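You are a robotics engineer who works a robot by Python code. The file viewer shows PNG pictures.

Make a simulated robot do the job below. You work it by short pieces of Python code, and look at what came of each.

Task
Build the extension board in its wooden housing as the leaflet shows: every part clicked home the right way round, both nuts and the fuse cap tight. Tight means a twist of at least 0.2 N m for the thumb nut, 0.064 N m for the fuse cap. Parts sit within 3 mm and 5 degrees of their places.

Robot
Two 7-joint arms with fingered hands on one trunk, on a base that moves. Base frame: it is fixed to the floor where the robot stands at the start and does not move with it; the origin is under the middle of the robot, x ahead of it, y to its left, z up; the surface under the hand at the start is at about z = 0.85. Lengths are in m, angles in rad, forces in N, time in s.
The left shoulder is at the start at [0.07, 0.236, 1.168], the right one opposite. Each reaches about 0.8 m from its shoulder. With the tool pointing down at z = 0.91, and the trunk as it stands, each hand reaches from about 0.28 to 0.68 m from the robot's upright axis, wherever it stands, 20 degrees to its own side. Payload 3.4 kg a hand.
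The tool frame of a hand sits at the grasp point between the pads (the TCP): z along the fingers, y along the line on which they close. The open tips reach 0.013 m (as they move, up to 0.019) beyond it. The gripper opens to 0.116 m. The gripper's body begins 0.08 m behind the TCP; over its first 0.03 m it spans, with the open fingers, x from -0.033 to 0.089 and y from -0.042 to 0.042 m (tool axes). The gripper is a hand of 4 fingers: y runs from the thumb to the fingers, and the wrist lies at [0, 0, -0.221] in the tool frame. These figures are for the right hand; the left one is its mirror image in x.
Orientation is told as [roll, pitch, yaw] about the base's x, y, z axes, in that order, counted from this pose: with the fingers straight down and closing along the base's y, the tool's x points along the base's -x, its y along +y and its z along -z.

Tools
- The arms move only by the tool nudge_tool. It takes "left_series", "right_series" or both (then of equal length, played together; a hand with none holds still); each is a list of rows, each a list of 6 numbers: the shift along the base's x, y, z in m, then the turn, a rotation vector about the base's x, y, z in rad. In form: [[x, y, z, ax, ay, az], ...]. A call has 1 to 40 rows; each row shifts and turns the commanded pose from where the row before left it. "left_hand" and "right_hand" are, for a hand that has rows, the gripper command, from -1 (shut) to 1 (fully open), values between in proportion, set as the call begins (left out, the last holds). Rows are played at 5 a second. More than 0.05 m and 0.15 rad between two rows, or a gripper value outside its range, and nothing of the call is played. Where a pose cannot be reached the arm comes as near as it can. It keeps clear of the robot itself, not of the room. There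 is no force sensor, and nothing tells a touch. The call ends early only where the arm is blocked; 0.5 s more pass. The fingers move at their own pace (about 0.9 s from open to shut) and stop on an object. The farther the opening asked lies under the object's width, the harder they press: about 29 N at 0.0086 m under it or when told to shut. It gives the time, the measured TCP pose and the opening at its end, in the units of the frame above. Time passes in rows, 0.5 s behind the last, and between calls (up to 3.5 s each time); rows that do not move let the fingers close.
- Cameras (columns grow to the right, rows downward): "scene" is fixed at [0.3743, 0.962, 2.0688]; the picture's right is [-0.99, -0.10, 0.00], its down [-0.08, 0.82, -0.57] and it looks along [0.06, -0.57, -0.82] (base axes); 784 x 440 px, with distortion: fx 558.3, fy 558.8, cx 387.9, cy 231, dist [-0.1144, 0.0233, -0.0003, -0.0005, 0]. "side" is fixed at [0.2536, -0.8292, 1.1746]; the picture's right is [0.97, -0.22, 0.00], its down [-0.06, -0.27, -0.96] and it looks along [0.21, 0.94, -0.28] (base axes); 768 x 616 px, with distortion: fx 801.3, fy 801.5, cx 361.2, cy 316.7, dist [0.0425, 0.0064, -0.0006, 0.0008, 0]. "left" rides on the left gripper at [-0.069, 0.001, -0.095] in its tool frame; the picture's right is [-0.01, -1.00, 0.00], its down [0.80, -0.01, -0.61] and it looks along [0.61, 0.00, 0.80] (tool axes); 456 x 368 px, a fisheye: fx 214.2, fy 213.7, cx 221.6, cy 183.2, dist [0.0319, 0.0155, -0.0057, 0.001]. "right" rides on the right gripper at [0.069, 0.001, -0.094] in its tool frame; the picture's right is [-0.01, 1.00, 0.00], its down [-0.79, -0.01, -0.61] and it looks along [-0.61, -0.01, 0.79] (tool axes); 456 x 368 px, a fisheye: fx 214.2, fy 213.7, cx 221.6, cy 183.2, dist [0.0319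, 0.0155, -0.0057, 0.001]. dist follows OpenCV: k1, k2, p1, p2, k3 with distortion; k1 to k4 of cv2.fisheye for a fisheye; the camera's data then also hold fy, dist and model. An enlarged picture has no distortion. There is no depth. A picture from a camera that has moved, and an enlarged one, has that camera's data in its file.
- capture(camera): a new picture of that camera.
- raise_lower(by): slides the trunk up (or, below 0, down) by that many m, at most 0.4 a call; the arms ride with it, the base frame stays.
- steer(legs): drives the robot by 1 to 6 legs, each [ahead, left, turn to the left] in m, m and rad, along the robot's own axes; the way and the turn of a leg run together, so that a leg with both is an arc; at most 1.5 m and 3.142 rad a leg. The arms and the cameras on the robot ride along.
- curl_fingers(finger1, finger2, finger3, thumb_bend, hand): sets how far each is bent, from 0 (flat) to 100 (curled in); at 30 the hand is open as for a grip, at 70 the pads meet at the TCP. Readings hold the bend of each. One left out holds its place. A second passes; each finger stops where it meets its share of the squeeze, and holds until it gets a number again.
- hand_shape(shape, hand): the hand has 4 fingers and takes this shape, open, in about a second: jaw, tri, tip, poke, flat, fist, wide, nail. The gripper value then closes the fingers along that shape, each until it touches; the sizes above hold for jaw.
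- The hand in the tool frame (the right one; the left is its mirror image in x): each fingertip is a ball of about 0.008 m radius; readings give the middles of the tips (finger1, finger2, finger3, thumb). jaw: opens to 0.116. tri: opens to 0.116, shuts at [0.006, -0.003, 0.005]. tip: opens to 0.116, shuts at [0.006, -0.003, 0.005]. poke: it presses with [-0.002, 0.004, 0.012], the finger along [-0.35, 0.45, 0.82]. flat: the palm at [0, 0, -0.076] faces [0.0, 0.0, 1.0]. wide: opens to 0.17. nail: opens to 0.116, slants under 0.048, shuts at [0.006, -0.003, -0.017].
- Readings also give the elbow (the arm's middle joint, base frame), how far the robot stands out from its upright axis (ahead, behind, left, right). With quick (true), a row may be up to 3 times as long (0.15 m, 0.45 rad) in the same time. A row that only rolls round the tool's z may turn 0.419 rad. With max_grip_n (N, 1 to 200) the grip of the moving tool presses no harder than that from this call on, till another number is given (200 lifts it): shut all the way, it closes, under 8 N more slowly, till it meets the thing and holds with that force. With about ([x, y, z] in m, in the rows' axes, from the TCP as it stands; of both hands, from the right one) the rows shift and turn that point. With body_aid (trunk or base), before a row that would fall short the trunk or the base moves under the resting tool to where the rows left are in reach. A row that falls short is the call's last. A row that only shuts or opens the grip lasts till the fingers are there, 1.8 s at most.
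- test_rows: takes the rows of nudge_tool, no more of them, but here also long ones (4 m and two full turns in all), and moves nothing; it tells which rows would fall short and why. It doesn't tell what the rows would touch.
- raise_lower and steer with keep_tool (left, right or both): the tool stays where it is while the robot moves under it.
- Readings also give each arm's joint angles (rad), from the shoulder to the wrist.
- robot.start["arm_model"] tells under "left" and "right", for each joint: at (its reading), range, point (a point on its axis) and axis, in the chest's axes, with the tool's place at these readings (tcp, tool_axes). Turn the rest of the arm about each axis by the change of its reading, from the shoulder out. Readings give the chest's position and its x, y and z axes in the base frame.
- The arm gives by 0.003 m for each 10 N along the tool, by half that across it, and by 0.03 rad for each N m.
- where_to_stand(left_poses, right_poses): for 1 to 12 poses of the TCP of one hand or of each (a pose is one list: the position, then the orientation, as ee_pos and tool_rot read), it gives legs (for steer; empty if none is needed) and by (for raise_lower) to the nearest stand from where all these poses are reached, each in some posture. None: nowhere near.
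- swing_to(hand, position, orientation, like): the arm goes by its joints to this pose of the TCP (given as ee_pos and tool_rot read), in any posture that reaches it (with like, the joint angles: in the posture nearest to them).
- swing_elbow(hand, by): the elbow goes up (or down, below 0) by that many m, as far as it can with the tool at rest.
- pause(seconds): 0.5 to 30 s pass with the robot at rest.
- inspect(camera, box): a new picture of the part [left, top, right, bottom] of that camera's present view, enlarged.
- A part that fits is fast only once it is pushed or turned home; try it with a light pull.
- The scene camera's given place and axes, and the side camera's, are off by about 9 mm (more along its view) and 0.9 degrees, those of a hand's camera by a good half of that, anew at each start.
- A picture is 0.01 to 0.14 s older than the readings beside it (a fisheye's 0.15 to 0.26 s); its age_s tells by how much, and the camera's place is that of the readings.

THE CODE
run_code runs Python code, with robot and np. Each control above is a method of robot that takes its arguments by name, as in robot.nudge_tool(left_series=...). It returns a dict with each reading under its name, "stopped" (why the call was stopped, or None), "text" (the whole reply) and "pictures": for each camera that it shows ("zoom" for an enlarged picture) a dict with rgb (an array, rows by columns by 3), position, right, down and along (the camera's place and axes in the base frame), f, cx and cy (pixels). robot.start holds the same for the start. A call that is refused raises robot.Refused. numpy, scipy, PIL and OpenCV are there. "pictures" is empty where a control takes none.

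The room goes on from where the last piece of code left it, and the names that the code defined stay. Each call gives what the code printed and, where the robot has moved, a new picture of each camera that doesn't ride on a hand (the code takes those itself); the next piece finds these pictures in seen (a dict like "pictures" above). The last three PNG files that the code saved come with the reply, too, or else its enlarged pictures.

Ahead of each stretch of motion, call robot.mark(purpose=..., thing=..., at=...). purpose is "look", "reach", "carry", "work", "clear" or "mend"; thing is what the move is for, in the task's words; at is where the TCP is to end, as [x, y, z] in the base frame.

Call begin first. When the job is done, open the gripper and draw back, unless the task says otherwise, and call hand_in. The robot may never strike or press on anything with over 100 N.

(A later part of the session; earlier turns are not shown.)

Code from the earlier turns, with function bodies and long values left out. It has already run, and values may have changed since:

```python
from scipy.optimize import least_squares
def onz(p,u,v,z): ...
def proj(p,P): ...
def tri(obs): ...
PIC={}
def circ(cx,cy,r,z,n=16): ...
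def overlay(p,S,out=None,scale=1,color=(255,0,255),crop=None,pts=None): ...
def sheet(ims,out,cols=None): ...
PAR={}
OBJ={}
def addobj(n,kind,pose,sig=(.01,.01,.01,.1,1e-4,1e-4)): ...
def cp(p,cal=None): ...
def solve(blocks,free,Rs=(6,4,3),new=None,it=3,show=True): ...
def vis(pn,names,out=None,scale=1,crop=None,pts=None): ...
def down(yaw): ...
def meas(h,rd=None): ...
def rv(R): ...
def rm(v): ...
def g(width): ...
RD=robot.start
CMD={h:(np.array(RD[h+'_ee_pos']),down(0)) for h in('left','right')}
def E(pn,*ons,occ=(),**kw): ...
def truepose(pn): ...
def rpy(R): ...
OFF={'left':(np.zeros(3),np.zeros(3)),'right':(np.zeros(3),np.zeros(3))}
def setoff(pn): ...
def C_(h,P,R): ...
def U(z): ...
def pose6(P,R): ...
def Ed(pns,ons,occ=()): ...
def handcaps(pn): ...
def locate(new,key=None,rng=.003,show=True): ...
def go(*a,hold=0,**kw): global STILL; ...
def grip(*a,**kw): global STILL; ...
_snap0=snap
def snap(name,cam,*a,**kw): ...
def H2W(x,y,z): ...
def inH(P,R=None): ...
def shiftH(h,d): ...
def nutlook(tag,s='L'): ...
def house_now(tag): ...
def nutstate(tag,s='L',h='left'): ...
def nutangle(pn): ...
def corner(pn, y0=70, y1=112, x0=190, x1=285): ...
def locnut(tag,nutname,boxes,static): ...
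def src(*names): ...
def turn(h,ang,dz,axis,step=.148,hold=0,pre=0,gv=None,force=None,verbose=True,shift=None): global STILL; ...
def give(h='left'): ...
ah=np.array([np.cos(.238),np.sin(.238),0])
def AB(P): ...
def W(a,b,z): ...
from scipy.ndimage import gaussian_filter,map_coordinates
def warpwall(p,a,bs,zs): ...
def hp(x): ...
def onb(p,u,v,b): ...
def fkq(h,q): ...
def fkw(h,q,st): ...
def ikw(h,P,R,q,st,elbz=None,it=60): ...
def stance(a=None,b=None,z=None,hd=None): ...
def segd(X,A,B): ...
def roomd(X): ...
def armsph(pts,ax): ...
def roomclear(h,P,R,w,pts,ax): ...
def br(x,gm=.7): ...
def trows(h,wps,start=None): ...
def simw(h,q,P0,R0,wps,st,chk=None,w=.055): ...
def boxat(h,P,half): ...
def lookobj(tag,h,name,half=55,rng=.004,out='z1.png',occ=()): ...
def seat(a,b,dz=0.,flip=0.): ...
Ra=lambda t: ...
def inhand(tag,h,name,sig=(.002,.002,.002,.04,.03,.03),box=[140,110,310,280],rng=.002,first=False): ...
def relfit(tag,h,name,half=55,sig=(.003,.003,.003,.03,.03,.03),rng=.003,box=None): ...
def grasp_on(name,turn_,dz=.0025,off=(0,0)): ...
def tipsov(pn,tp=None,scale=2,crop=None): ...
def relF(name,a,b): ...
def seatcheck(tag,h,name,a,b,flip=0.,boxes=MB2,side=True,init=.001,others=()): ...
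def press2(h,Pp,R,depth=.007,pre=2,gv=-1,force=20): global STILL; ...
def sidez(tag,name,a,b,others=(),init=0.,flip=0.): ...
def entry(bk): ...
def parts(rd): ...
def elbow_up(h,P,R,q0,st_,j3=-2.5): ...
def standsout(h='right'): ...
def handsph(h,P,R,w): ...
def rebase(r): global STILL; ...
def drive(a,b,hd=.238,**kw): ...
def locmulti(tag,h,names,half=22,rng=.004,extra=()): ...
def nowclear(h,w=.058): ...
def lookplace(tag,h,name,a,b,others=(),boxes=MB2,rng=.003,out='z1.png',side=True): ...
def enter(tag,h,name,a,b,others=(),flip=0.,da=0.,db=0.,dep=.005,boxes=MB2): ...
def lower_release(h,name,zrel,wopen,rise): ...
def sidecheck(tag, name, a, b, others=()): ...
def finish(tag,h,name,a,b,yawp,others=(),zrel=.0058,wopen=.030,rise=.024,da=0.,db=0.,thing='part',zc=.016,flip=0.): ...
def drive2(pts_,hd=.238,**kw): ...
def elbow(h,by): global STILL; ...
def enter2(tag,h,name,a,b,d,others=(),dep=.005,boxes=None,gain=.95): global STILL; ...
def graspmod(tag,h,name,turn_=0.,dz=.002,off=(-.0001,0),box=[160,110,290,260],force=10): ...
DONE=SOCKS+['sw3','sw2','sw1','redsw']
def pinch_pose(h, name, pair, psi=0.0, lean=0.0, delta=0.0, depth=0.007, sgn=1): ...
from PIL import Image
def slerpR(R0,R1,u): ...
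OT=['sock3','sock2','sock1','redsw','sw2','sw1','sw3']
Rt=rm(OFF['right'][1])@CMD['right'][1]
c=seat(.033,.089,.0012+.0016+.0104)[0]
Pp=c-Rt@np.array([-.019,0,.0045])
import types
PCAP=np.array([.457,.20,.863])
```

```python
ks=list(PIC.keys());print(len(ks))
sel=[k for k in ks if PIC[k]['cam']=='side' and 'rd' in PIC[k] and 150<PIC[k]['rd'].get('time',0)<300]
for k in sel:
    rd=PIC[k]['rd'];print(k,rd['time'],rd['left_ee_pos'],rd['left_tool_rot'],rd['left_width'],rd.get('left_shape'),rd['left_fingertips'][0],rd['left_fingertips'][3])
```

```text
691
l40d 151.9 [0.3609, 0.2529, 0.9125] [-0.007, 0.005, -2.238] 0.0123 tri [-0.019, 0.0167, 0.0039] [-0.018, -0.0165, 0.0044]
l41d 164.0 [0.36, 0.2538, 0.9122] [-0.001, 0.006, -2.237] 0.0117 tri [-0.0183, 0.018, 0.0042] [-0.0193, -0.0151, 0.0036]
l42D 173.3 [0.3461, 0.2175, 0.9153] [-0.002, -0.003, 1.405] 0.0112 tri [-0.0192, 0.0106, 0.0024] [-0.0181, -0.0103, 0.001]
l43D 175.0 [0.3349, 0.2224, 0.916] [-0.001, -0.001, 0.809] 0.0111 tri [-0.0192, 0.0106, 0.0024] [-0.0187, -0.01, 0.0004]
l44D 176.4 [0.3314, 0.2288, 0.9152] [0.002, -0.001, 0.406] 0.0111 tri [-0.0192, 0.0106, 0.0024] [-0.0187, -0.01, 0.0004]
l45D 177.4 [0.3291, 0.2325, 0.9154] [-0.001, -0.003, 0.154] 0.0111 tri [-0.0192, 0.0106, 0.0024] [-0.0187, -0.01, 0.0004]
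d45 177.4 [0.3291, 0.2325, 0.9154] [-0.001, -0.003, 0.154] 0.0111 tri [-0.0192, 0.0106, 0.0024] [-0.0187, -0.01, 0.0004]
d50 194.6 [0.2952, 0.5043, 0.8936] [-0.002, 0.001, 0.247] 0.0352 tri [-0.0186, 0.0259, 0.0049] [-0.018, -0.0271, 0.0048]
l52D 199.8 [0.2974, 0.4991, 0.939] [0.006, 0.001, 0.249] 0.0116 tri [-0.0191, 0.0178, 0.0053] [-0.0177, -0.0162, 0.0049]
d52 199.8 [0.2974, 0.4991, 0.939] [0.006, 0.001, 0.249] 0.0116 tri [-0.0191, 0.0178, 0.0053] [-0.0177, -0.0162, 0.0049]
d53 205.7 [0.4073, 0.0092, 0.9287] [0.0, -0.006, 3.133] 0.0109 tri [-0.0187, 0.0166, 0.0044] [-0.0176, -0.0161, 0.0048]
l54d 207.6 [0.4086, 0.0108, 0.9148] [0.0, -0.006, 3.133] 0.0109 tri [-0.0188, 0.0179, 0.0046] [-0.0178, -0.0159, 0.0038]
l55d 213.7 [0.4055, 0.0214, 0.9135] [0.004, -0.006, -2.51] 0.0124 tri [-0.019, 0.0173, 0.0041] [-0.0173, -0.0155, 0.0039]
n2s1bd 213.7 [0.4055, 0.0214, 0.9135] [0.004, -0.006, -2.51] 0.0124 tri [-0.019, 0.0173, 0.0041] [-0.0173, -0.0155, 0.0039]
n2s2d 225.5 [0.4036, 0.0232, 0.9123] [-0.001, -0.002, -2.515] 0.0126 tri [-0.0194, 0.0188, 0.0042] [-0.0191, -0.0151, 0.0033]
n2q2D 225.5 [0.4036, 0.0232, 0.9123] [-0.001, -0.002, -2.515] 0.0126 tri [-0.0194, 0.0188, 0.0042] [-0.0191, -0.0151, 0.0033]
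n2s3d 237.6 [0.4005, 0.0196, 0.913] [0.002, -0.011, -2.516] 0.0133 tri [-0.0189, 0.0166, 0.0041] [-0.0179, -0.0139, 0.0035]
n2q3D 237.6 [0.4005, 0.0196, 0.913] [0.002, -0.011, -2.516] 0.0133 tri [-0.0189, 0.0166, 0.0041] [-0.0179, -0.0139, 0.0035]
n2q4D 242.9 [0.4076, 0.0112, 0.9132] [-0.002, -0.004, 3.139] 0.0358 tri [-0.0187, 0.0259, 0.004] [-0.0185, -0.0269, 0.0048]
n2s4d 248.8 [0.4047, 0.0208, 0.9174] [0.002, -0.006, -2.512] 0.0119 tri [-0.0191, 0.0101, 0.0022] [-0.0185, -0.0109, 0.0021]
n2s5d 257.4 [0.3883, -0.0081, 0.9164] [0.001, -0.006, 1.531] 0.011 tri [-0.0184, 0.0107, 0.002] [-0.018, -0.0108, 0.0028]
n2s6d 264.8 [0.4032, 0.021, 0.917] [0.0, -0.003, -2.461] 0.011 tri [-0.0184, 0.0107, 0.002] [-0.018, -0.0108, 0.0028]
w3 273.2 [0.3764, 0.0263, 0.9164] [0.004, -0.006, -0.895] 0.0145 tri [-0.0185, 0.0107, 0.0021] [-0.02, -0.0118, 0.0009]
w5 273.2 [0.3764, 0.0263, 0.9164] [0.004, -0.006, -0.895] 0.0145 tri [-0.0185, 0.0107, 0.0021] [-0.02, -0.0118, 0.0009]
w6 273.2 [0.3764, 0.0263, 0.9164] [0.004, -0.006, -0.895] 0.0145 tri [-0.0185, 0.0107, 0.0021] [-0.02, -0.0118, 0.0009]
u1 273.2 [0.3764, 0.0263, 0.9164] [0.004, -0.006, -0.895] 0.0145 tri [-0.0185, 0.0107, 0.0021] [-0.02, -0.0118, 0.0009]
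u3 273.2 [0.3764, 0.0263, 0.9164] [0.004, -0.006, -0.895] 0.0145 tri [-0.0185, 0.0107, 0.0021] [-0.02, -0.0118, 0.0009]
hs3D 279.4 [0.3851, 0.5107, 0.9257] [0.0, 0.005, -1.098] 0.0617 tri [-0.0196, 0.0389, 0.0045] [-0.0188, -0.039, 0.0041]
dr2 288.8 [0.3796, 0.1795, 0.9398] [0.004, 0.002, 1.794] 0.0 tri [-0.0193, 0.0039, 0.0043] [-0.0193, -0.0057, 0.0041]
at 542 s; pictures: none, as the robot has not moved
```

```python
sheet([PIC['l40d']['rgb'],PIC['n2s2d']['rgb']],'z1.png');sheet([PIC['l43D']['rgb'],PIC['n2s5d']['rgb']],'z2.png')
print(PIC['n2s2d']['rd']['left_fingertips'],PIC['n2s2d']['rd']['left_bend'],PIC['n2s5d']['rd']['left_fingertips'])
# cap size from the scene picture
p=PIC['cp2'];c=cp('cp2') if False else None
import inspect as I_
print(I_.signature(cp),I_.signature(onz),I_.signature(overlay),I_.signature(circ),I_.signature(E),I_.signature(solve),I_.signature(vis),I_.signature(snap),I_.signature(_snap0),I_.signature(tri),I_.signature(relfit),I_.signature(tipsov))
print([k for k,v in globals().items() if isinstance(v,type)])
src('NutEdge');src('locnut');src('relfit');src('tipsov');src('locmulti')
```

```text
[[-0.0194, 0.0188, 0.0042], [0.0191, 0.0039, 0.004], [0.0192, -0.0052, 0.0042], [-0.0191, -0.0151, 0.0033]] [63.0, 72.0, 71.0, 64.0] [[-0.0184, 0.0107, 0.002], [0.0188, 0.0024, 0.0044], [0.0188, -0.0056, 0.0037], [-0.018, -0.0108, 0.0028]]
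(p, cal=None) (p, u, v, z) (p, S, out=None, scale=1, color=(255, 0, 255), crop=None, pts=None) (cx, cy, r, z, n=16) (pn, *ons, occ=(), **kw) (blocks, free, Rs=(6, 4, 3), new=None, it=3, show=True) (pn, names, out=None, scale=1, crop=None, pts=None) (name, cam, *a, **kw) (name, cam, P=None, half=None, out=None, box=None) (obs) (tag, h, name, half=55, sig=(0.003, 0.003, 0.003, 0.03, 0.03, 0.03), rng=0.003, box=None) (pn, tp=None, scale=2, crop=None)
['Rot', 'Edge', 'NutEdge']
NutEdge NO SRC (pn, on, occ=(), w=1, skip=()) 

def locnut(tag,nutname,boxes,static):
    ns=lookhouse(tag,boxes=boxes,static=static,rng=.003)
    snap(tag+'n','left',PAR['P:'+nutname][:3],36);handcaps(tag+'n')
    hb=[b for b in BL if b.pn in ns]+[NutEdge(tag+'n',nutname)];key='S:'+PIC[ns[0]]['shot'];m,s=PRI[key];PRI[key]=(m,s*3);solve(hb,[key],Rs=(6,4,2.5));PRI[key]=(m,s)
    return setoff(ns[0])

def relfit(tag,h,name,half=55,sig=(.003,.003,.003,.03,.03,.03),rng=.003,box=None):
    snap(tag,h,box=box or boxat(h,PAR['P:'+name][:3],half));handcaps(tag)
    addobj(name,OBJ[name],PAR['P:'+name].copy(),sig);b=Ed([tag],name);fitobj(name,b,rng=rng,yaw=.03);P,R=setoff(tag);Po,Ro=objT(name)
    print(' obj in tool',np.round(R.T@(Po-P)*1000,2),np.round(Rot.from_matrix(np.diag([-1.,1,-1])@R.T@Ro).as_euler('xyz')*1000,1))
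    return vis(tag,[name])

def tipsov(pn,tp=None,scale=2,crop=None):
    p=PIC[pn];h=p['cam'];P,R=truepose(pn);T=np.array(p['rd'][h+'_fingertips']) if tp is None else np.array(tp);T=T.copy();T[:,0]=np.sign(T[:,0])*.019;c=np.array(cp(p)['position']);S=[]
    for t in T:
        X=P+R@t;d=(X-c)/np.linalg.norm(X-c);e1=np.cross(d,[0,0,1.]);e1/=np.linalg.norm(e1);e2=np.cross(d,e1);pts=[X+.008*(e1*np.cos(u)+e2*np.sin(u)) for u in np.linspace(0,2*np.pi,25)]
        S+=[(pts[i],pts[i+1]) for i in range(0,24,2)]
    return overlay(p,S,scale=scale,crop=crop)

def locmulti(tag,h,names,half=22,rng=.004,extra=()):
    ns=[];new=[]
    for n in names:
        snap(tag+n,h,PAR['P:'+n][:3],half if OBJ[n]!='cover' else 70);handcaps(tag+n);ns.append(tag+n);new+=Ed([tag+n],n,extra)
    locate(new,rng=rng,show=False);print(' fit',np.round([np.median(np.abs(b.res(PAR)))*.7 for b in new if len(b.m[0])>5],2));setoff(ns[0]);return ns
at 542 s; pictures: z1.png, z2.png
```

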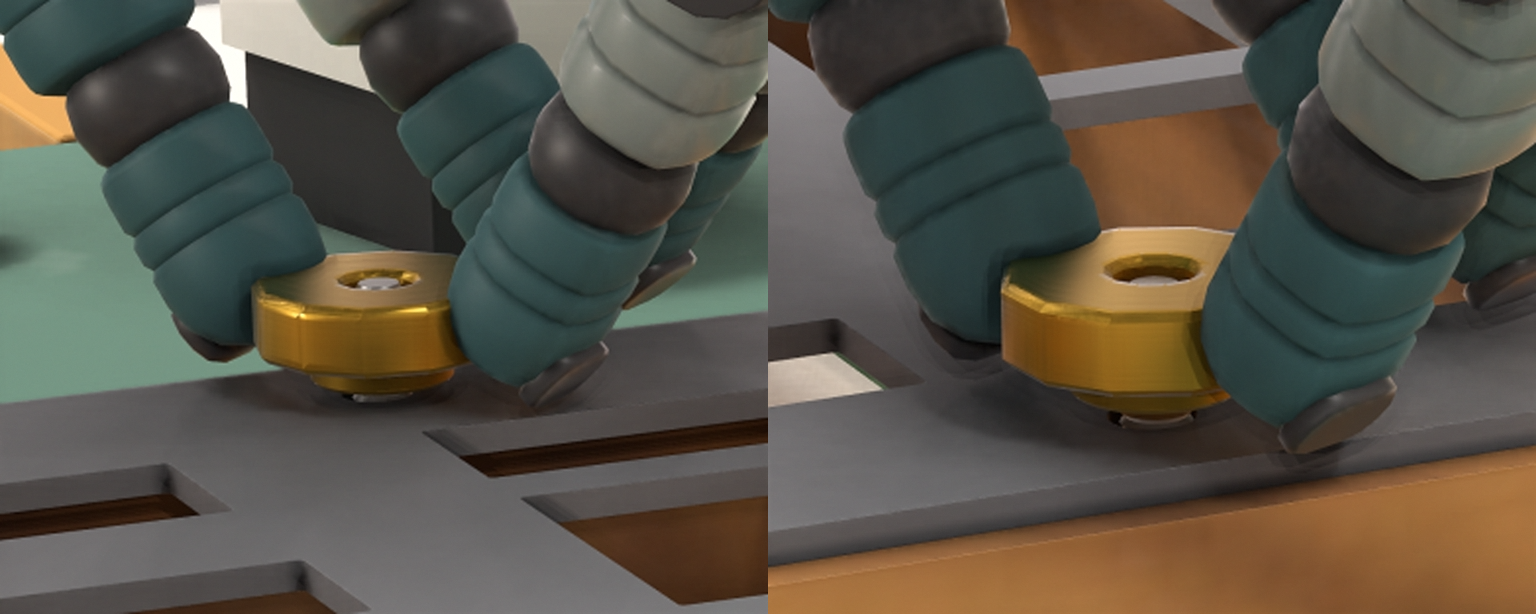

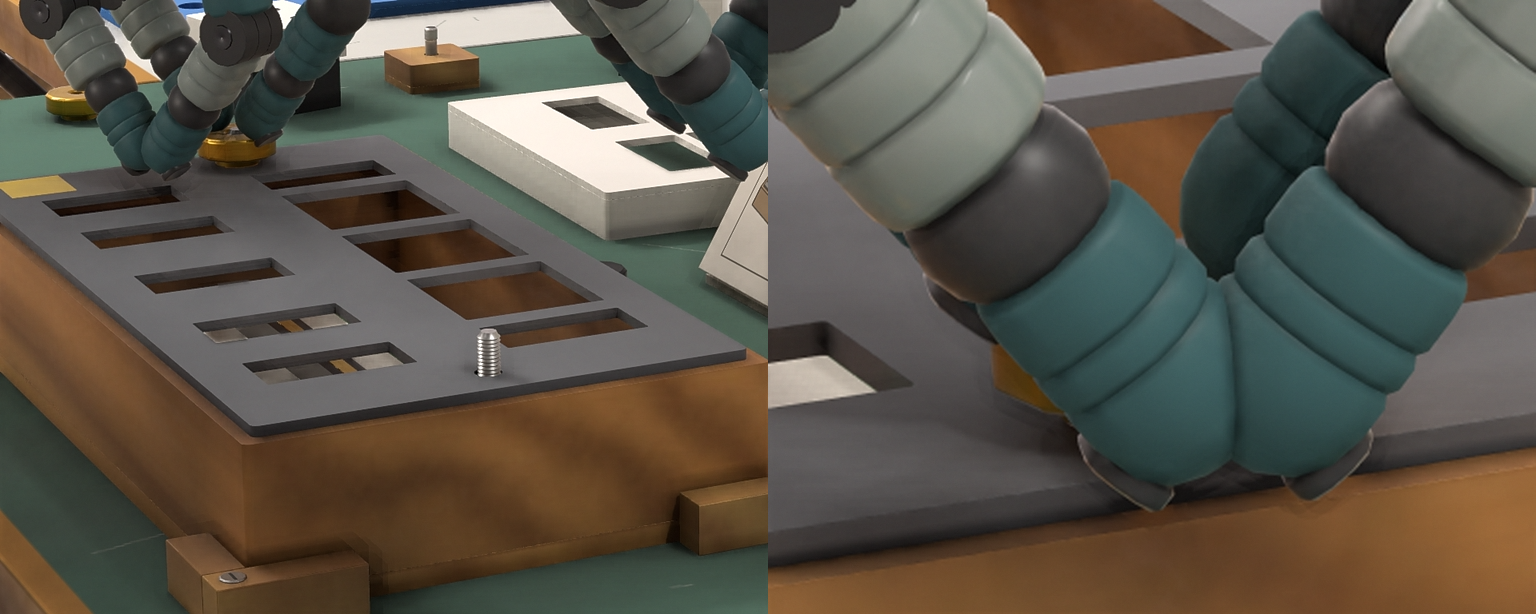

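```python
from scipy.spatial import ConvexHull
def ring(P,R,r,z,n=48,ph=0.):
    t=ph+np.arange(n)*2*np.pi/n;return P+np.c_[r*np.cos(t),r*np.sin(t),np.full(n,z)]@R.T
def hullpts(uv,step=4):
    H=uv[ConvexHull(uv).vertices];return H
def resamp(H,step=4):
    H2=np.r_[H,H[:1]];d=np.linalg.norm(np.diff(H2,axis=0),axis=1);s=np.r_[0,np.cumsum(d)];t=np.arange(0,s[-1],step)
    X=np.c_[np.interp(t,s,H2[:,0]),np.interp(t,s,H2[:,1])];i=np.clip(np.searchsorted(s,t,'right')-1,0,len(d)-1);T=(H2[i+1]-H2[i])/np.maximum(d[i,None],1e-9);N=np.c_[T[:,1],-T[:,0]]
    if ((X-X.mean(0))*N).sum()<0: N=-N
    return X,N
def polyd(H,X):
    # signed distance of points to a convex outline
    H2=np.r_[H,H[:1]];T=np.diff(H2,axis=0);T/=np.maximum(np.linalg.norm(T,axis=1)[:,None],1e-9);N=np.c_[T[:,1],-T[:,0]]
    if ((H-H.mean(0))*N).sum()<0: N=-N
    return ((X[:,None]-H[None])*N[None]).sum(-1).max(1)
def edgepts(pn,X,N,R_,thr=2.):
    a=np.asarray(PIC[pn]['rgb']).astype(float);a=np.sqrt(a+8)*16;a=gaussian_filter(a,(1,1,0));s=np.arange(-R_,R_+.01,.25)
    Q=X[:,None]+N[:,None]*s[None,:,None];v=np.stack([map_coordinates(a[...,c],[Q[...,1],Q[...,0]],order=1,mode='nearest') for c in range(3)],-1)
    gm=np.linalg.norm(np.gradient(v,.25,axis=1),axis=-1);k=np.argmax(gm*np.exp(-.5*(s/R_)**2),1);ok=(gm[np.arange(len(k)),k]>thr)&(k>0)&(k<len(s)-1)
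    H_,W_=a.shape[:2];ok&=(X[:,0]>2)&(X[:,0]<W_-3)&(X[:,1]>2)&(X[:,1]<H_-3)
    return X+N*s[k][:,None],ok
def revfit(items,x0,sig,Rs=(8,5,3,2),show=True):
    # items: (picture, function x -> 3D points whose outline is seen, mask(X,N) or None, threshold)
    x=np.array(x0,float);x0=x.copy();sig=np.array(sig,float);cams={it[0]:cp(PIC[it[0]]) for it in items}
    for R_ in Rs:
        M=[]
        for pn,fn_,mk_,thr in items:
            X,N=resamp(hullpts(proj(cams[pn],fn_(x))),3);Y,ok=edgepts(pn,X,N,R_,thr)
            if mk_: ok&=mk_(X,N)
            M.append(Y[ok])
        def res(u):
            y=x0+u*sig;return np.concatenate([polyd(hullpts(proj(cams[it[0]],it[1](y))),Y)/.7 for it,Y in zip(items,M) if len(Y)]+[u*.999])
        r=least_squares(res,(x-x0)/sig,loss='soft_l1',f_scale=1.2,diff_step=None,x_scale=1.,jac=lambda u:np.stack([(res(u+e*.01)-res(u-e*.01))/.02 for e in np.eye(len(u))],1));x=x0+r.x*sig
    if show: print('  revfit',[(it[0],len(Y),round(float(np.median(np.abs(polyd(hullpts(proj(cams[it[0]],it[1](x))),Y)))),2) if len(Y) else None) for it,Y in zip(items,M)],'+-',np.round(np.sqrt(np.diag(np.linalg.inv(r.jac.T@r.jac)))*sig*1000,2))
    return x
def revvis(pn,sets,scale=1,crop=None):
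    from PIL import ImageDraw
    im=Image.fromarray(np.asarray(PIC[pn]['rgb']));im=im.resize((im.width*scale,im.height*scale),Image.BICUBIC);d=ImageDraw.Draw(im)
    for S in sets:
        X,N=resamp(hullpts(proj(cp(PIC[pn]),S)),5/scale)
        for u,v in (X+.5)*scale-.5: d.point((u,v),fill=(255,0,255))
    a=np.asarray(im)
    return a if crop is None else a[crop[1]*scale:crop[3]*scale,crop[0]*scale:crop[2]*scale]
I3=np.eye(3)
def capsil(P,R,d,ph): return np.r_[ring(P,R,d[0]-d[2],0,12,ph),ring(P,R,d[0],-d[2],12,ph),ring(P,R,d[0],-.004,12,ph),ring(P,R,d[3],-d[1],36)]
P0_=onz(cp(PIC['cp2']),388.5,240.5,.8635);print(P0_,AB(P0_))
def f1(x): return capsil(np.array([x[0],x[1],.8495+x[3]]),I3,[x[2],x[3],.0005,x[4]],x[5])
def f2(x): return ring(np.array([x[0],x[1],.8495+x[3]]),I3,x[2]-.0005,0,12,x[5])
best=None
for ph in (0,.13,.26,.39):
    x=revfit([('cp2',f1,None,1.5),('cp2',f2,lambda X,N:N[:,1]>.2,1.)],[P0_[0],P0_[1],.009,.014,.009,ph],[.002,.002,.002,.003,.002,.2],Rs=(5,3,2));print(np.round(x*1000,2))
sheet([revvis('cp2',[f1(x),f2(x)],4,crop=(310,180,470,340))],'z1.png')
print([ (j['range']) for j in robot.start['arm_model']['right']['joints']] if 'joints' in robot.start['arm_model']['right'] else robot.start['arm_model']['right'])
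```

```text
[0.4566 0.2044 0.8635] [0.492  0.091  0.8635]
  revfit [('cp2', 123, 0.43), ('cp2', 36, 0.37)] +- [ 0.02  0.05  0.02  0.09  0.03 15.01]
[ 456.55  205.27    8.56   16.03    8.87 -189.92]
  revfit [('cp2', 122, 0.31), ('cp2', 36, 0.32)] +- [ 0.02  0.06  0.02  0.1   0.04 13.34]
[456.59 205.39   8.6   16.27   8.77 310.13]
  revfit [('cp2', 122, 0.36), ('cp2', 36, 0.3)] +- [ 0.02  0.06  0.02  0.1   0.04 12.9 ]
[456.61 205.44   8.61  16.33   8.72 312.88]
  revfit [('cp2', 122, 0.46), ('cp2', 36, 0.37)] +- [ 0.02  0.05  0.02  0.09  0.03 14.  ]
[456.56 205.31   8.58  16.11   8.85 321.65]
{'at': [1.58424, 0.11188, -1.1205, 1.76139, 1.67569, -2.01062, 0.10489], 'range': [[-1.15192, 2.96706], [-0.40143, 2.56563], [-2.56563, 2.56563], [0.03491, 2.51327], [-2.86234, 2.86234], [-2.00713, 2.00713], [-3.00197, 3.00197]], 'point': [[0.0675, -0.171, 0.0], [0.0675, -0.2379, -0.0001], [0.1491, -0.247, 0.0011], [0.342, -0.2428, 0.0166], [0.3611, -0.1538, 0.0609], [0.3413, 0.0318, 0.1491], [0.3415, 0.0319, 0.0941]], 'axis': [[0.0, -1.0, -0.0015], [0.0156, 0.0015, -0.9999], [0.9936, -0.1117, 0.0153], [-0.0627, -0.4338, 0.8988], [-0.0961, 0.899, 0.4272], [0.9945, 0.1047, 0.0034], [0.0032, 0.0019, -1.0]], 'slides': [False, False, False, False, False, False, False], 'tcp': [0.342, 0.0322, -0.0723], 'tool_axes': [[-1.0, 0.0001, -0.0032], [0.0001, 1.0, 0.0019], [0.0032, 0.0019, -1.0]]}
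at 542 s; pictures: z1.png
```

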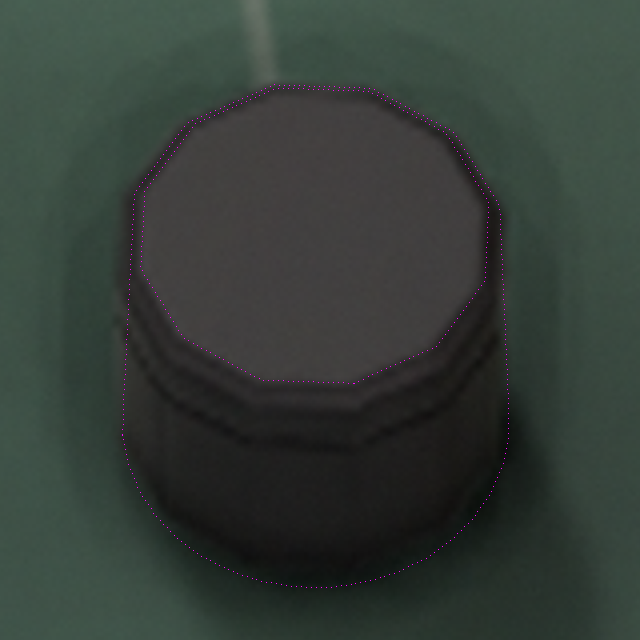

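```python
CAPP=np.array([.4566,.2046,.8635])
def pinchR(h,yaw,lean):
    s=1 if h=='right' else -1;return down(yaw)@rm(np.array([0,-lean*s,0]))   # camera pair low
def pinchP(h,c,R,pair=1):
    s=1 if h=='right' else -1;return c-R@np.array([s*pair*.019,0,.0045])
def houseclear(X):
    x=np.array([inH(p,I3)[0] for p in X]);d=np.maximum(np.abs(x[:,:2])-[.076,.136],0);return np.hypot(np.linalg.norm(d,axis=1),np.maximum(x[:,2]-.003,0))
for yaw in (.15,.24,.32,.45):
  for lean in (.12,.16):
    R=pinchR('right',yaw,lean);P=pinchP('right',CAPP-U(.003),R);sp=handsph('right',P,R,.030);X=np.array([c for c,r in sp]);r=np.array([r for c,r in sp])
    print(yaw,lean,'house',round((houseclear(X)-r).min()*1000,1),'room',[round((x-r).min()*1000,1) for x in roomd(X)],'tips',np.round([AB(X[i*20])[[0,2]] for i in range(4)],4).tolist())
print(PAR['D:house'],PAR['D:frame'],AB(H2W(0,0,0)))
```

```text
0.15 0.12 house 16.9 room [np.float64(286.3), np.float64(3.0), np.float64(151.2)] tips [[0.494, 0.86], [0.5316, 0.8646], [0.5276, 0.8646], [0.49, 0.86]]
0.15 0.16 house 15.3 room [np.float64(286.6), np.float64(3.8), np.float64(157.9)] tips [[0.4941, 0.86], [0.5314, 0.8661], [0.5274, 0.8661], [0.49, 0.86]]
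0.24 0.12 house 21.0 room [np.float64(288.2), np.float64(3.0), np.float64(151.1)] tips [[0.492, 0.86], [0.5297, 0.8646], [0.5298, 0.8646], [0.4921, 0.86]]
0.24 0.16 house 19.3 room [np.float64(288.4), np.float64(3.9), np.float64(156.3)] tips [[0.492, 0.86], [0.5295, 0.8661], [0.5296, 0.8661], [0.4921, 0.86]]
0.32 0.12 house 17.2 room [np.float64(286.5), np.float64(1.5), np.float64(151.0)] tips [[0.4901, 0.86], [0.5277, 0.8646], [0.5315, 0.8646], [0.4939, 0.86]]
0.32 0.16 house 15.5 room [np.float64(286.7), np.float64(2.4), np.float64(154.7)] tips [[0.4902, 0.86], [0.5275, 0.8661], [0.5313, 0.8661], [0.4939, 0.86]]
0.45 0.12 house 11.3 room [np.float64(282.2), np.float64(-0.4), np.float64(149.5)] tips [[0.4872, 0.86], [0.5241, 0.8646], [0.5337, 0.8646], [0.4969, 0.86]]
0.45 0.16 house 9.6 room [np.float64(283.9), np.float64(0.5), np.float64(152.5)] tips [[0.4872, 0.86], [0.5239, 0.8661], [0.5336, 0.8661], [0.4969, 0.86]]
[ 0.072   0.132   0.062   0.103   0.0349  0.046   0.098   0.032   0.0053  0.0852 -0.05    0.118   0.087   0.096   0.006 ] [ 0.068   0.128   0.033   0.0201  0.0212  0.0097  0.05    0.089  -0.05    0.116   0.0029] [0.3804 0.031  0.8945]
at 542 s; pictures: none, as the robot has not moved
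```

```python
RC=pinchR('right',.238,.17);PC=pinchP('right',CAPP-U(.003),RC)
robot.mark(purpose="reach",thing="fuse cap",at=[float(x) for x in PC])
Rn=CMD['right'][1]
go(right=[C_('right',W(.47,.11,.965),slerpR(Rn,RC,.75)),C_('right',PC+U(.06)-ah*.003,RC),C_('right',PC+U(.03),RC)],rg=g(.030),v=.02,hold=3,blend=.012)
snap('cp3','right');Image.fromarray(PIC['cp3']['rgb']).resize((912,736)).save('z2.png')
snap('cp4','right',box=boxat('right',CAPP-U(.006),30));Image.fromarray(PIC['cp4']['rgb']).save('z1.png')
```

```text
right t=546.1 [0.4728 0.2096 0.898 ] [-0.017 -0.174  0.243] w 0.03 meas-cmd [-10.3  -3.2   0.4] [-10.2   2.5  -6.6]
    q [ 1.34 -0.03 -2.04  1.4   1.2  -1.11  0.05] elb [0.4594, -0.0673, 1.2636]
at 546 s; pictures: scene, side, z2.png, z1.png
```

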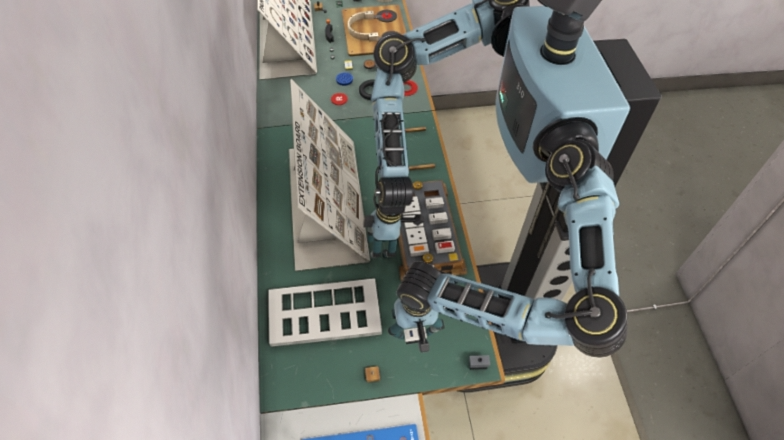

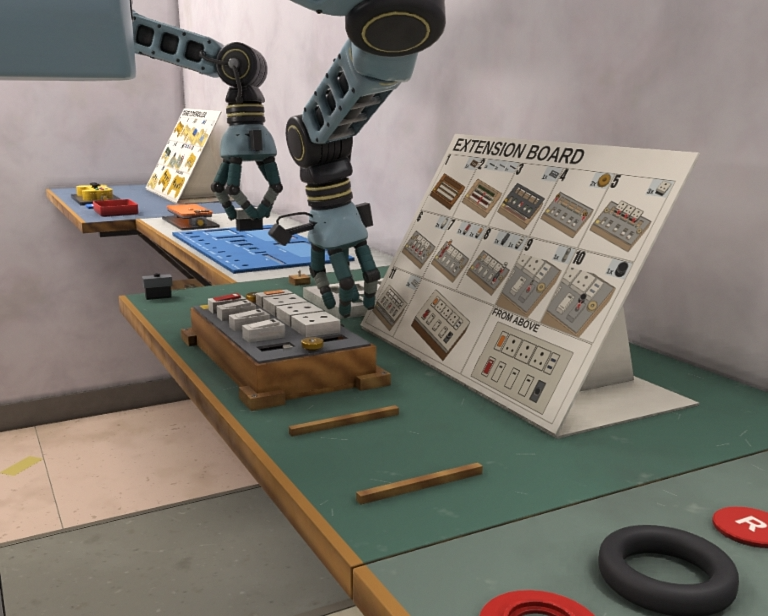

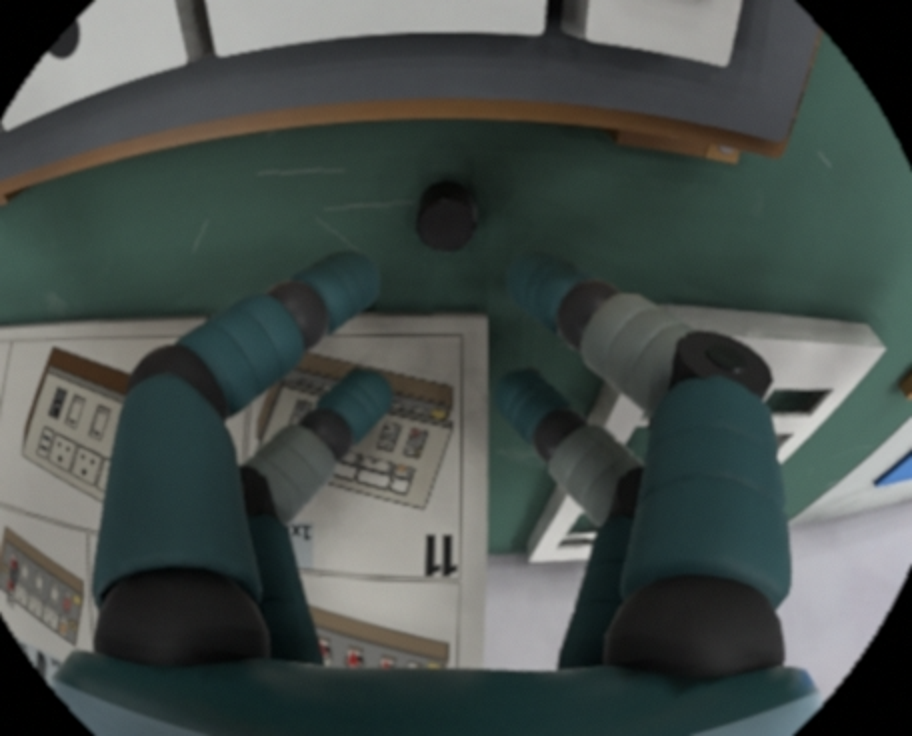

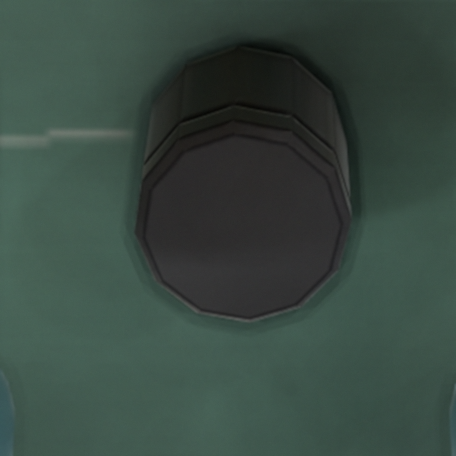

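```python
def lochand(tag,h,boxes,names,rng=.003):
    ns=[]
    for c,bx in zip('abcdefgh',boxes): snap(tag+c,h,box=bx);handcaps(tag+c);ns.append(tag+c)
    new=[]
    for o in names: new+=Ed(ns,o,[x for x in names if x!=o and x!='f5'])
    locate(new,rng=rng,show=False);print(' fit',np.round([np.median(np.abs(k.res(PAR)))*.7 for k in new if len(k.m[0])>8],2));setoff(ns[0]);return ns
ns=lochand('cp5','right',[[80,0,220,110],[250,0,420,110],[10,20,130,120]],['f5','sock3','sock2','lamp'])
def capsil(P,R,d,ph): return np.r_[ring(P,R,d[0]-d[2],0,12,ph),ring(P,R,d[0],-d[2],12,ph),ring(P,R,d[3],-d[1],12,ph)]
def f1(x): return capsil(np.array([x[0],x[1],.8495+x[3]]),I3,[x[2],x[3],.0007,x[4]],x[5])
x=revfit([('cp4',f1,None,1.5),('cp2',f1,lambda X,N:N[:,1]<.3,1.5)],[.4566,.2046,.009,.014,.009,.31],[.002,.002,.002,.003,.002,.2],Rs=(12,8,5,3,2));print(np.round(x*1000,2),AB([x[0],x[1],0]))
sheet([revvis('cp4',[f1(x)]),revvis('cp2',[f1(x)],3,crop=(310,180,470,340)),vis(ns[1],['f5','lamp'])],'z1.png')
```

```text
fit [0.1  0.05 0.18 0.11 0.18 0.2  0.24 0.3  0.2 ]
 true right [0.4743 0.2082 0.8982] [-0.0178 -0.1747  0.2417] true-cmd [-8.83 -4.56  0.56] [-10.8   1.6  -8.1]
  revfit [('cp4', 255, 0.27), ('cp2', 82, 0.25)] +- [0.01 0.01 0.01 0.04 0.01 3.56]
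[456.94 204.65   8.78  15.09   8.91 300.85] [0.4923 0.0912 0.    ]
at 546 s; pictures: z1.png
```

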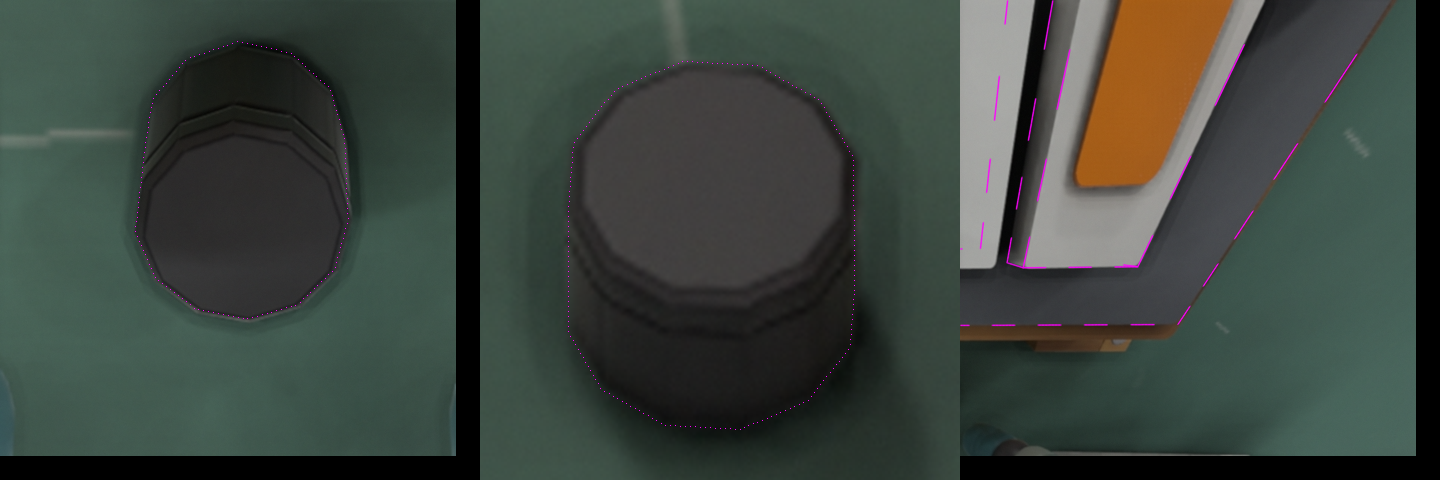

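```python
CAPD=[.00882,.0151,.0007,.00888];CAPP=np.array([x[0],x[1],.8646]);CAPPH=x[5]
PC=pinchP('right',np.r_[CAPP[:2],.8607],RC)
go(right=[C_('right',PC,RC)],v=.008,hold=3)
def fmask(pn):
    # outline points that no finger covers
    p=PIC[pn];c=cp(p);C=np.array([s[0] for s in p['caps']]);r=np.array([s[1] for s in p['caps']]);pos=np.array(c['position']);al=np.array(c['along']);z=(C-pos)@al;k=z>.01;uv=proj(c,C[k]);rr=c['f']*r[k]/z[k]
    return lambda X,N:(np.linalg.norm(X[:,None]-uv[None],axis=-1)-rr[None]).min(1)>2
def capnow(tag,h,P0,R0=I3,ph=None,sig=(.002,.002,.002,.001,.001,.2),box=None,extra=()):
    global CAPPH
    snap(tag,h,box=box or [185,110,265,190]);handcaps(tag)
    def f(x): return capsil(x[:3],rm(np.r_[x[3:5],0])@R0,CAPD,x[5])
    best=None
    for dp in ((0,) if sig[5]<.1 else (0,.17,-.17)):
        x=revfit([(tag,f,fmask(tag),1.5)],np.r_[P0,0,0,(CAPPH if ph is None else ph)+dp],sig,Rs=(14,8,5,3,2),show=False)
        X,N=resamp(hullpts(proj(cp(PIC[tag]),f(x))),3);Y,ok=edgepts(tag,X,N,2,1.5);m=fmask(tag)(X,N);sc=(np.exp(-.5*(np.linalg.norm(Y-X,axis=1)/.6)**2)*ok)[m].mean()
        if best is None or sc>best[0]: best=(sc,x)
    x=best[1];Pt,Rt=truepose(tag);Rc=rm(np.r_[x[3:5],0])@R0
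    print(' cap top in tool',np.round(Rt.T@(x[:3]-Pt)*1000,2),'tilt',np.round(rv(Rc)[:2]*1000),'phase deg %.1f'%np.degrees((x[5]-rpy(Rt)[2])%(np.pi/6)),'score %.2f'%best[0],'base',np.round(x[:3],4))
    return x,revvis(tag,[f(x)])
ns=lochand('cp6','right',[[80,0,220,110],[250,0,420,110]],['f5','sock3','sock2','lamp'])
xc,im=capnow('cp7','right',CAPP);sheet([im,tipsov('cp7',scale=1)],'z1.png')
print('wanted',np.round(RC.T@(CAPP-PC)*1000,2),RD['right_fingertips'])
```

```text
right t=548.0 [0.4731 0.2098 0.8703] [-0.002 -0.174  0.239] w 0.03 meas-cmd [-10.1  -3.6   2.5] [-11.7  -2.8  -7.4]
    q [ 1.26 -0.05 -2.06  1.32  1.16 -1.05  0.03] elb [0.4514, -0.0626, 1.2458]
 fit [0.21 0.05 0.13 0.34]
 true right [0.4742 0.2089 0.868 ] [-0.0008 -0.1789  0.2383] true-cmd [-9.01 -4.51  0.22] [-9.4 -7.3 -8. ]
 cap top in tool [17.89  0.3  -0.22] tilt [ 0. -1.] phase deg 3.3 score 0.72 base [0.457  0.2051 0.865 ]
wanted [18.34  0.    0.66] [[0.019, 0.0235, 0.004], [-0.0189, 0.024, 0.0043], [-0.0188, -0.0228, 0.0053], [0.0196, -0.0235, 0.0054]]
at 548 s; pictures: scene, side, z1.png
```

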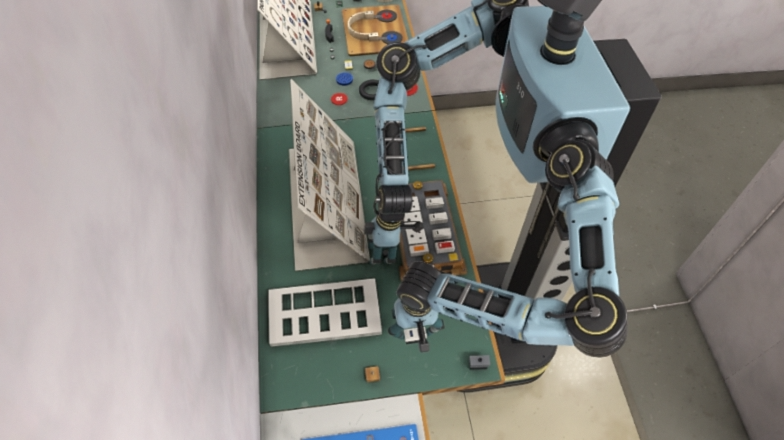

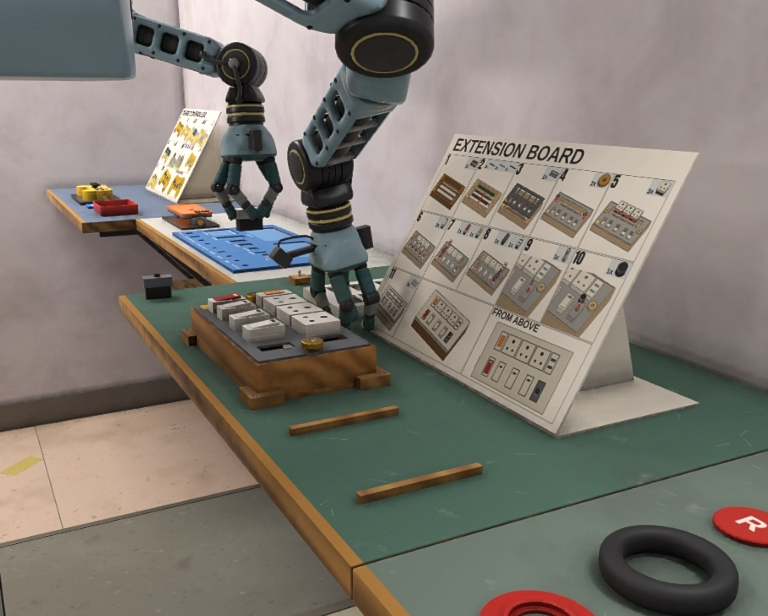

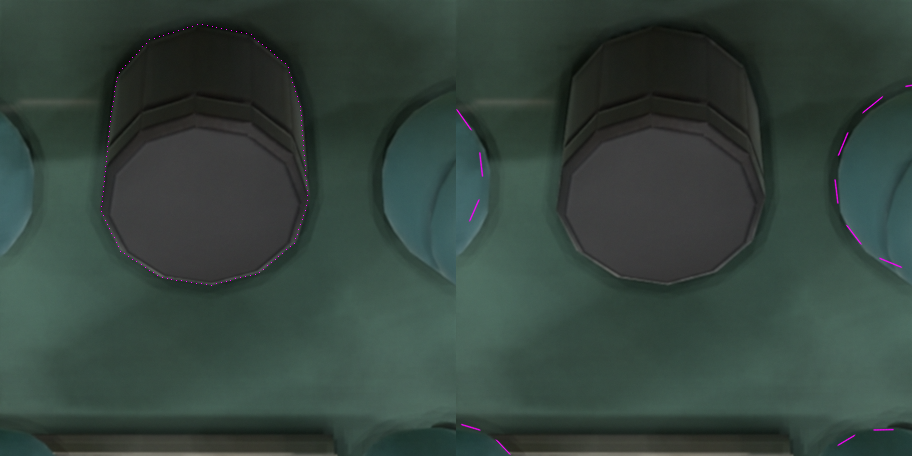

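```python
grip('right',-1,force=10)
xc,im=capnow('cp8','right',CAPP);print(RD['right_fingertips'])
robot.mark(purpose="carry",thing="fuse cap",at=[float(x) for x in W(.42,-.33,.99)])
go(right=[(CMD['right'][0]+U(.014),None)],v=.007,hold=2)
ns=lochand('cp9','right',[[80,0,220,110],[250,0,420,110]],['f5','sock3','sock2','lamp'])
xc2,im2=capnow('cp10','right',xc[:3]+U(.014),ph=xc[5],sig=(.002,.002,.002,.04,.04,.2));print(RD['right_fingertips']);sheet([im,im2],'z1.png')
```

```text
right t=549.5 [0.4731 0.2098 0.8703] [-0.002 -0.174  0.239] w 0.0086 meas-cmd [-10.1  -3.6   2.5] [-11.7  -2.8  -7.4]
 cap top in tool [17.53  2.2   0.99] tilt [ 0. -0.] phase deg 9.0 score 0.65 base [0.4576 0.2056 0.8636]
[[0.0198, 0.0186, 0.004], [-0.0187, 0.0082, 0.0056], [-0.0185, -0.0057, 0.0053], [0.0186, -0.0137, 0.0036]]
  right t=550.8 [0.4751 0.2096 0.8828] [-0.003 -0.163  0.24 ] w 0.0075 meas-cmd [-8.1 -3.8  1. ] [-15.3   7.7  -6.5]
    q [ 1.29 -0.04 -2.04  1.35  1.18 -1.08  0.03] elb [0.454, -0.0671, 1.2522]
 fit [0.09 0.09 0.2  0.34]
 true right [0.4748 0.2091 0.8817] [-0.0018 -0.1749  0.238 ] true-cmd [-8.42 -4.37 -0.06] [-11.3  -3.6  -8.4]
 cap top in tool [24.05  2.95 -8.85] tilt [ -45. -278.] phase deg 9.5 score 0.64 base [0.4496 0.206  0.8863]
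[[0.02, 0.0161, 0.0039], [-0.0196, 0.0068, 0.0038], [-0.019, -0.0041, 0.0045], [0.019, -0.0119, 0.0045]]
at 551 s; pictures: scene, side, z1.png
```

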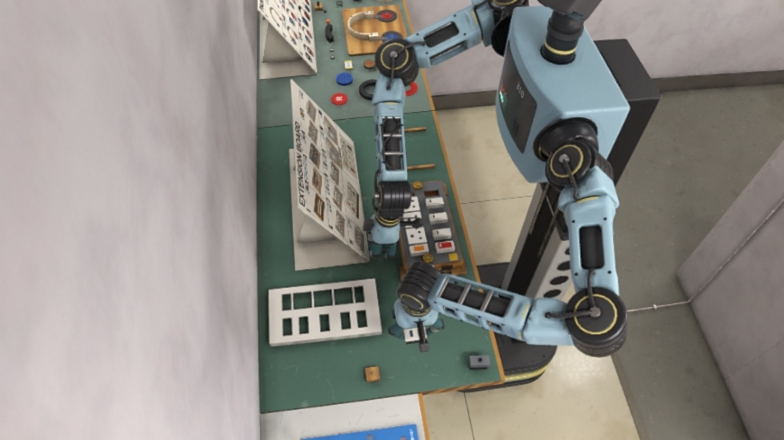

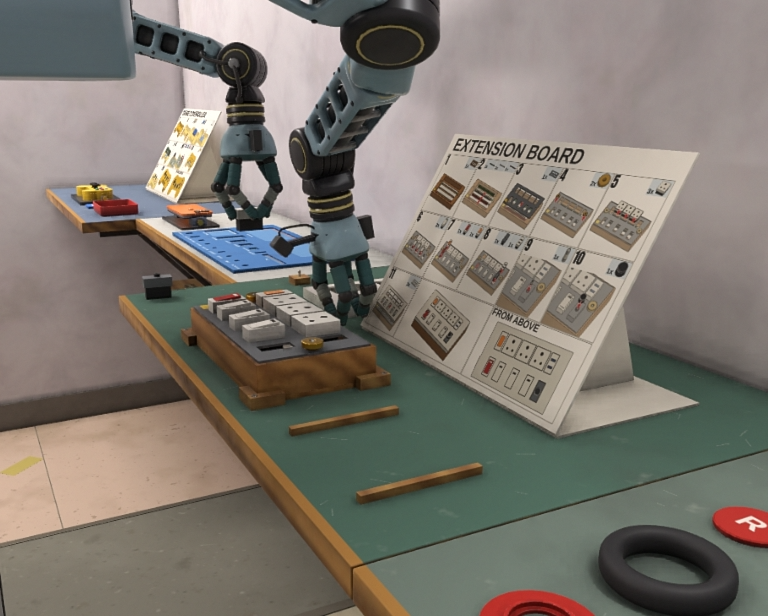

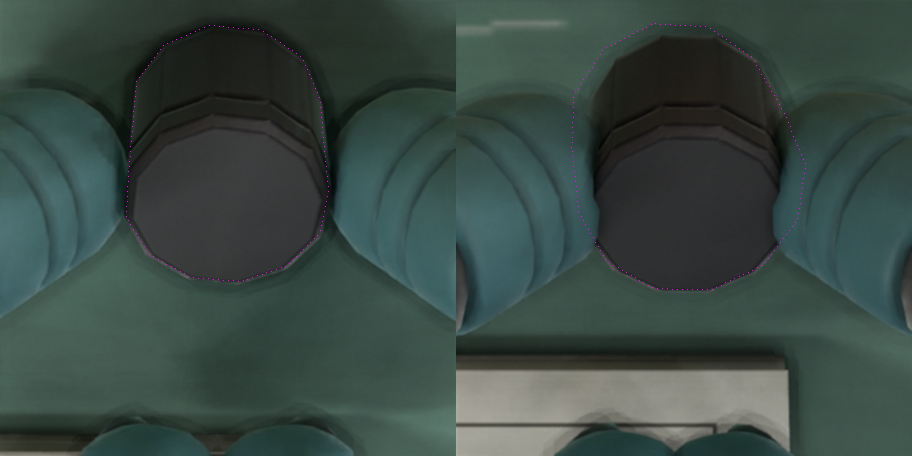

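```python
def score(tag,S,mk):
    X,N=resamp(hullpts(proj(cp(PIC[tag]),S)),3);Y,ok=edgepts(tag,X,N,2,1.5);m=mk(X,N);return (np.exp(-.5*(np.linalg.norm(Y-X,axis=1)/.6)**2)*ok)[m].mean()
def capfit(tag,xt,Rt0=None,sig=(.0006,.0006,.0006,.02,.02,.1),phs=np.arange(0,.52,.13),shifts=((0,0,0),(.0006,0,.0003),(-.0006,0,-.0003),(0,.0006,0),(0,-.0006,0))):
    # cap top given in the tool frame, level unless Rt0 says otherwise
    Pt,Rt=truepose(tag);R0=I3 if Rt0 is None else Rt@Rt0;fm=fmask(tag)
    p=cp(PIC[tag]);mk=lambda X,N:fm(X,N)&((np.abs(N[:,0])<.8)|(X[:,1]<X[:,1].mean()-35))
    def f(x): return capsil(x[:3],rm(np.r_[x[3:5],0])@R0,CAPD,x[5])
    c=[]
    for ph in phs:
        for s in shifts:
            x=revfit([(tag,f,mk,1.5)],np.r_[Pt+Rt@(np.array(xt)+s),0,0,ph],sig,Rs=(6,3,2),show=False);c.append((score(tag,f(x),mk),x))
    sc,x=max(c,key=lambda t:t[0]);Rc=rm(np.r_[x[3:5],0])@R0
    print(' cap top in tool',np.round(Rt.T@(x[:3]-Pt)*1000,2),'axis',np.round(Rc[:2,2]*1000),'phase deg %.1f'%np.degrees((x[5]+rpy(Rc@np.diag([-1.,1,-1]))[2]*(Rt0 is not None)-rpy(Rt)[2])%(np.pi/6)),'score %.2f'%sc,'base',np.round(x[:3],4))
    return x,revvis(tag,[f(x)])
xc2,im2=capfit('cp10',[.0168,.002,.0005]);sheet([im2],'z1.png')
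```

```text
cap top in tool [16.79  2.6   0.48] axis [-2. 13.] phase deg 12.5 score 0.89 base [0.4582 0.2077 0.8783]
at 551 s; pictures: z1.png
```

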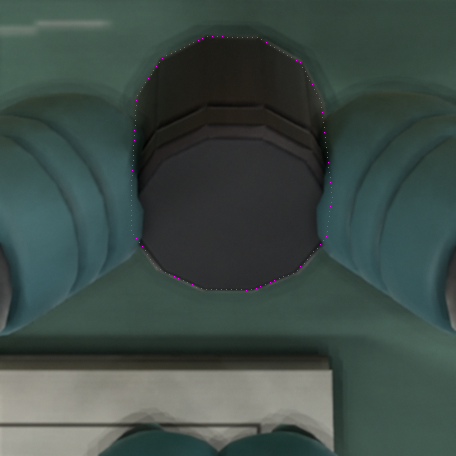

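```python
Pt,Rt=truepose('cp10');CAPT=Rt.T@(xc2[:3]-Pt);CAPR=Rt.T@rm(np.r_[xc2[3:5],0]);LEAN=.175
HC=seat(-.033,-.089,.016)[0]
def caphand(c,yaw,lean=LEAN): R=pinchR('right',yaw,lean);return c-R@CAPT,R
st=stance();q=np.array(RD['right_joint angles']);P0,R0=meas('right')
wr=[(P0+U(.07)-ah*.01,RC),(W(.47,.0,.99),pinchR('right',.8,LEAN)),(W(.44,-.17,.99),pinchR('right',2.0,LEAN)),(W(.43,-.31,.99),pinchR('right',2.9,LEAN))]
for w_ in wr:
    q,worst,pts,cl,qs=simw('right',q,P0,R0,[w_],st,chk=True);print(AB(w_[0]),np.round(q,2),round(worst,4),AB(pts[3]),min(min(v) for v in cl.values()));P0,R0=w_
for yaw in np.arange(3.2,-2.8,-.5):
    w_=caphand(HC,yaw);q,worst,pts,cl,qs=simw('right',q,P0,R0,[w_],st,chk=True);print(round(yaw,2),np.round(q,2),round(worst,4),AB(pts[3]));P0,R0=w_
```

```text
[0.5011 0.0917 0.9528] [ 1.43  0.04 -1.96  1.56  1.24 -1.19  0.08] 0.0 [ 0.4395 -0.1881  1.2897] 15
[0.47 0.   0.99] [ 1.62  0.43 -2.05  2.05  1.22 -1.07 -0.41] 0.0 [ 0.4286 -0.2967  1.3369] 56
[ 0.44 -0.17  0.99] [ 1.88  1.07 -2.39  2.23  1.47 -0.92 -2.24] 0.0 [ 0.3171 -0.4358  1.3631] 86
[ 0.43 -0.31  0.99] [ 1.98  1.17 -2.57  2.27  1.28 -1.1  -3.  ] 0.1057 [ 0.2901 -0.451   1.3635] 106
3.2 [ 1.66  0.38 -2.36  2.21  1.33 -0.84 -2.71] 0.1008 [ 0.4319 -0.2867  1.342 ]
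2.7 [ 1.6   0.47 -2.33  2.24  1.21 -0.85 -2.2 ] 0.0 [ 0.4234 -0.3099  1.3275]
2.2 [ 1.52  0.56 -2.27  2.27  1.04 -0.9  -1.67] 0.0 [ 0.4115 -0.3319  1.3073]
1.7 [ 1.41  0.64 -2.18  2.3   0.88 -1.01 -1.16] 0.0 [ 0.3978 -0.3483  1.2838]
1.2 [ 1.29  0.68 -2.09  2.33  0.76 -1.15 -0.66] 0.0 [ 0.3854 -0.3565  1.2602]
0.7 [ 1.17  0.68 -2.    2.33  0.68 -1.3  -0.18] 0.0 [ 0.3752 -0.3573  1.2376]
0.2 [ 1.05  0.67 -1.9   2.32  0.65 -1.46  0.27] 0.0 [ 0.3661 -0.3534  1.2159]
-0.3 [ 0.94  0.65 -1.79  2.29  0.67 -1.6   0.71] 0.0 [ 0.356  -0.3479  1.1951]
-0.8 [ 0.83  0.63 -1.67  2.26  0.7  -1.71  1.13] 0.0 [ 0.3435 -0.3428  1.1758]
-1.3 [ 0.72  0.62 -1.55  2.22  0.73 -1.79  1.55] 0.0 [ 0.3284 -0.3392  1.1582]
-1.8 [ 0.61  0.61 -1.42  2.2   0.76 -1.83  1.96] 0.0 [ 0.3105 -0.3375  1.1427]
-2.3 [ 0.49  0.6  -1.28  2.19  0.77 -1.84  2.38] 0.0 [ 0.2901 -0.3373  1.1293]
at 551 s; pictures: none, as the robot has not moved
```

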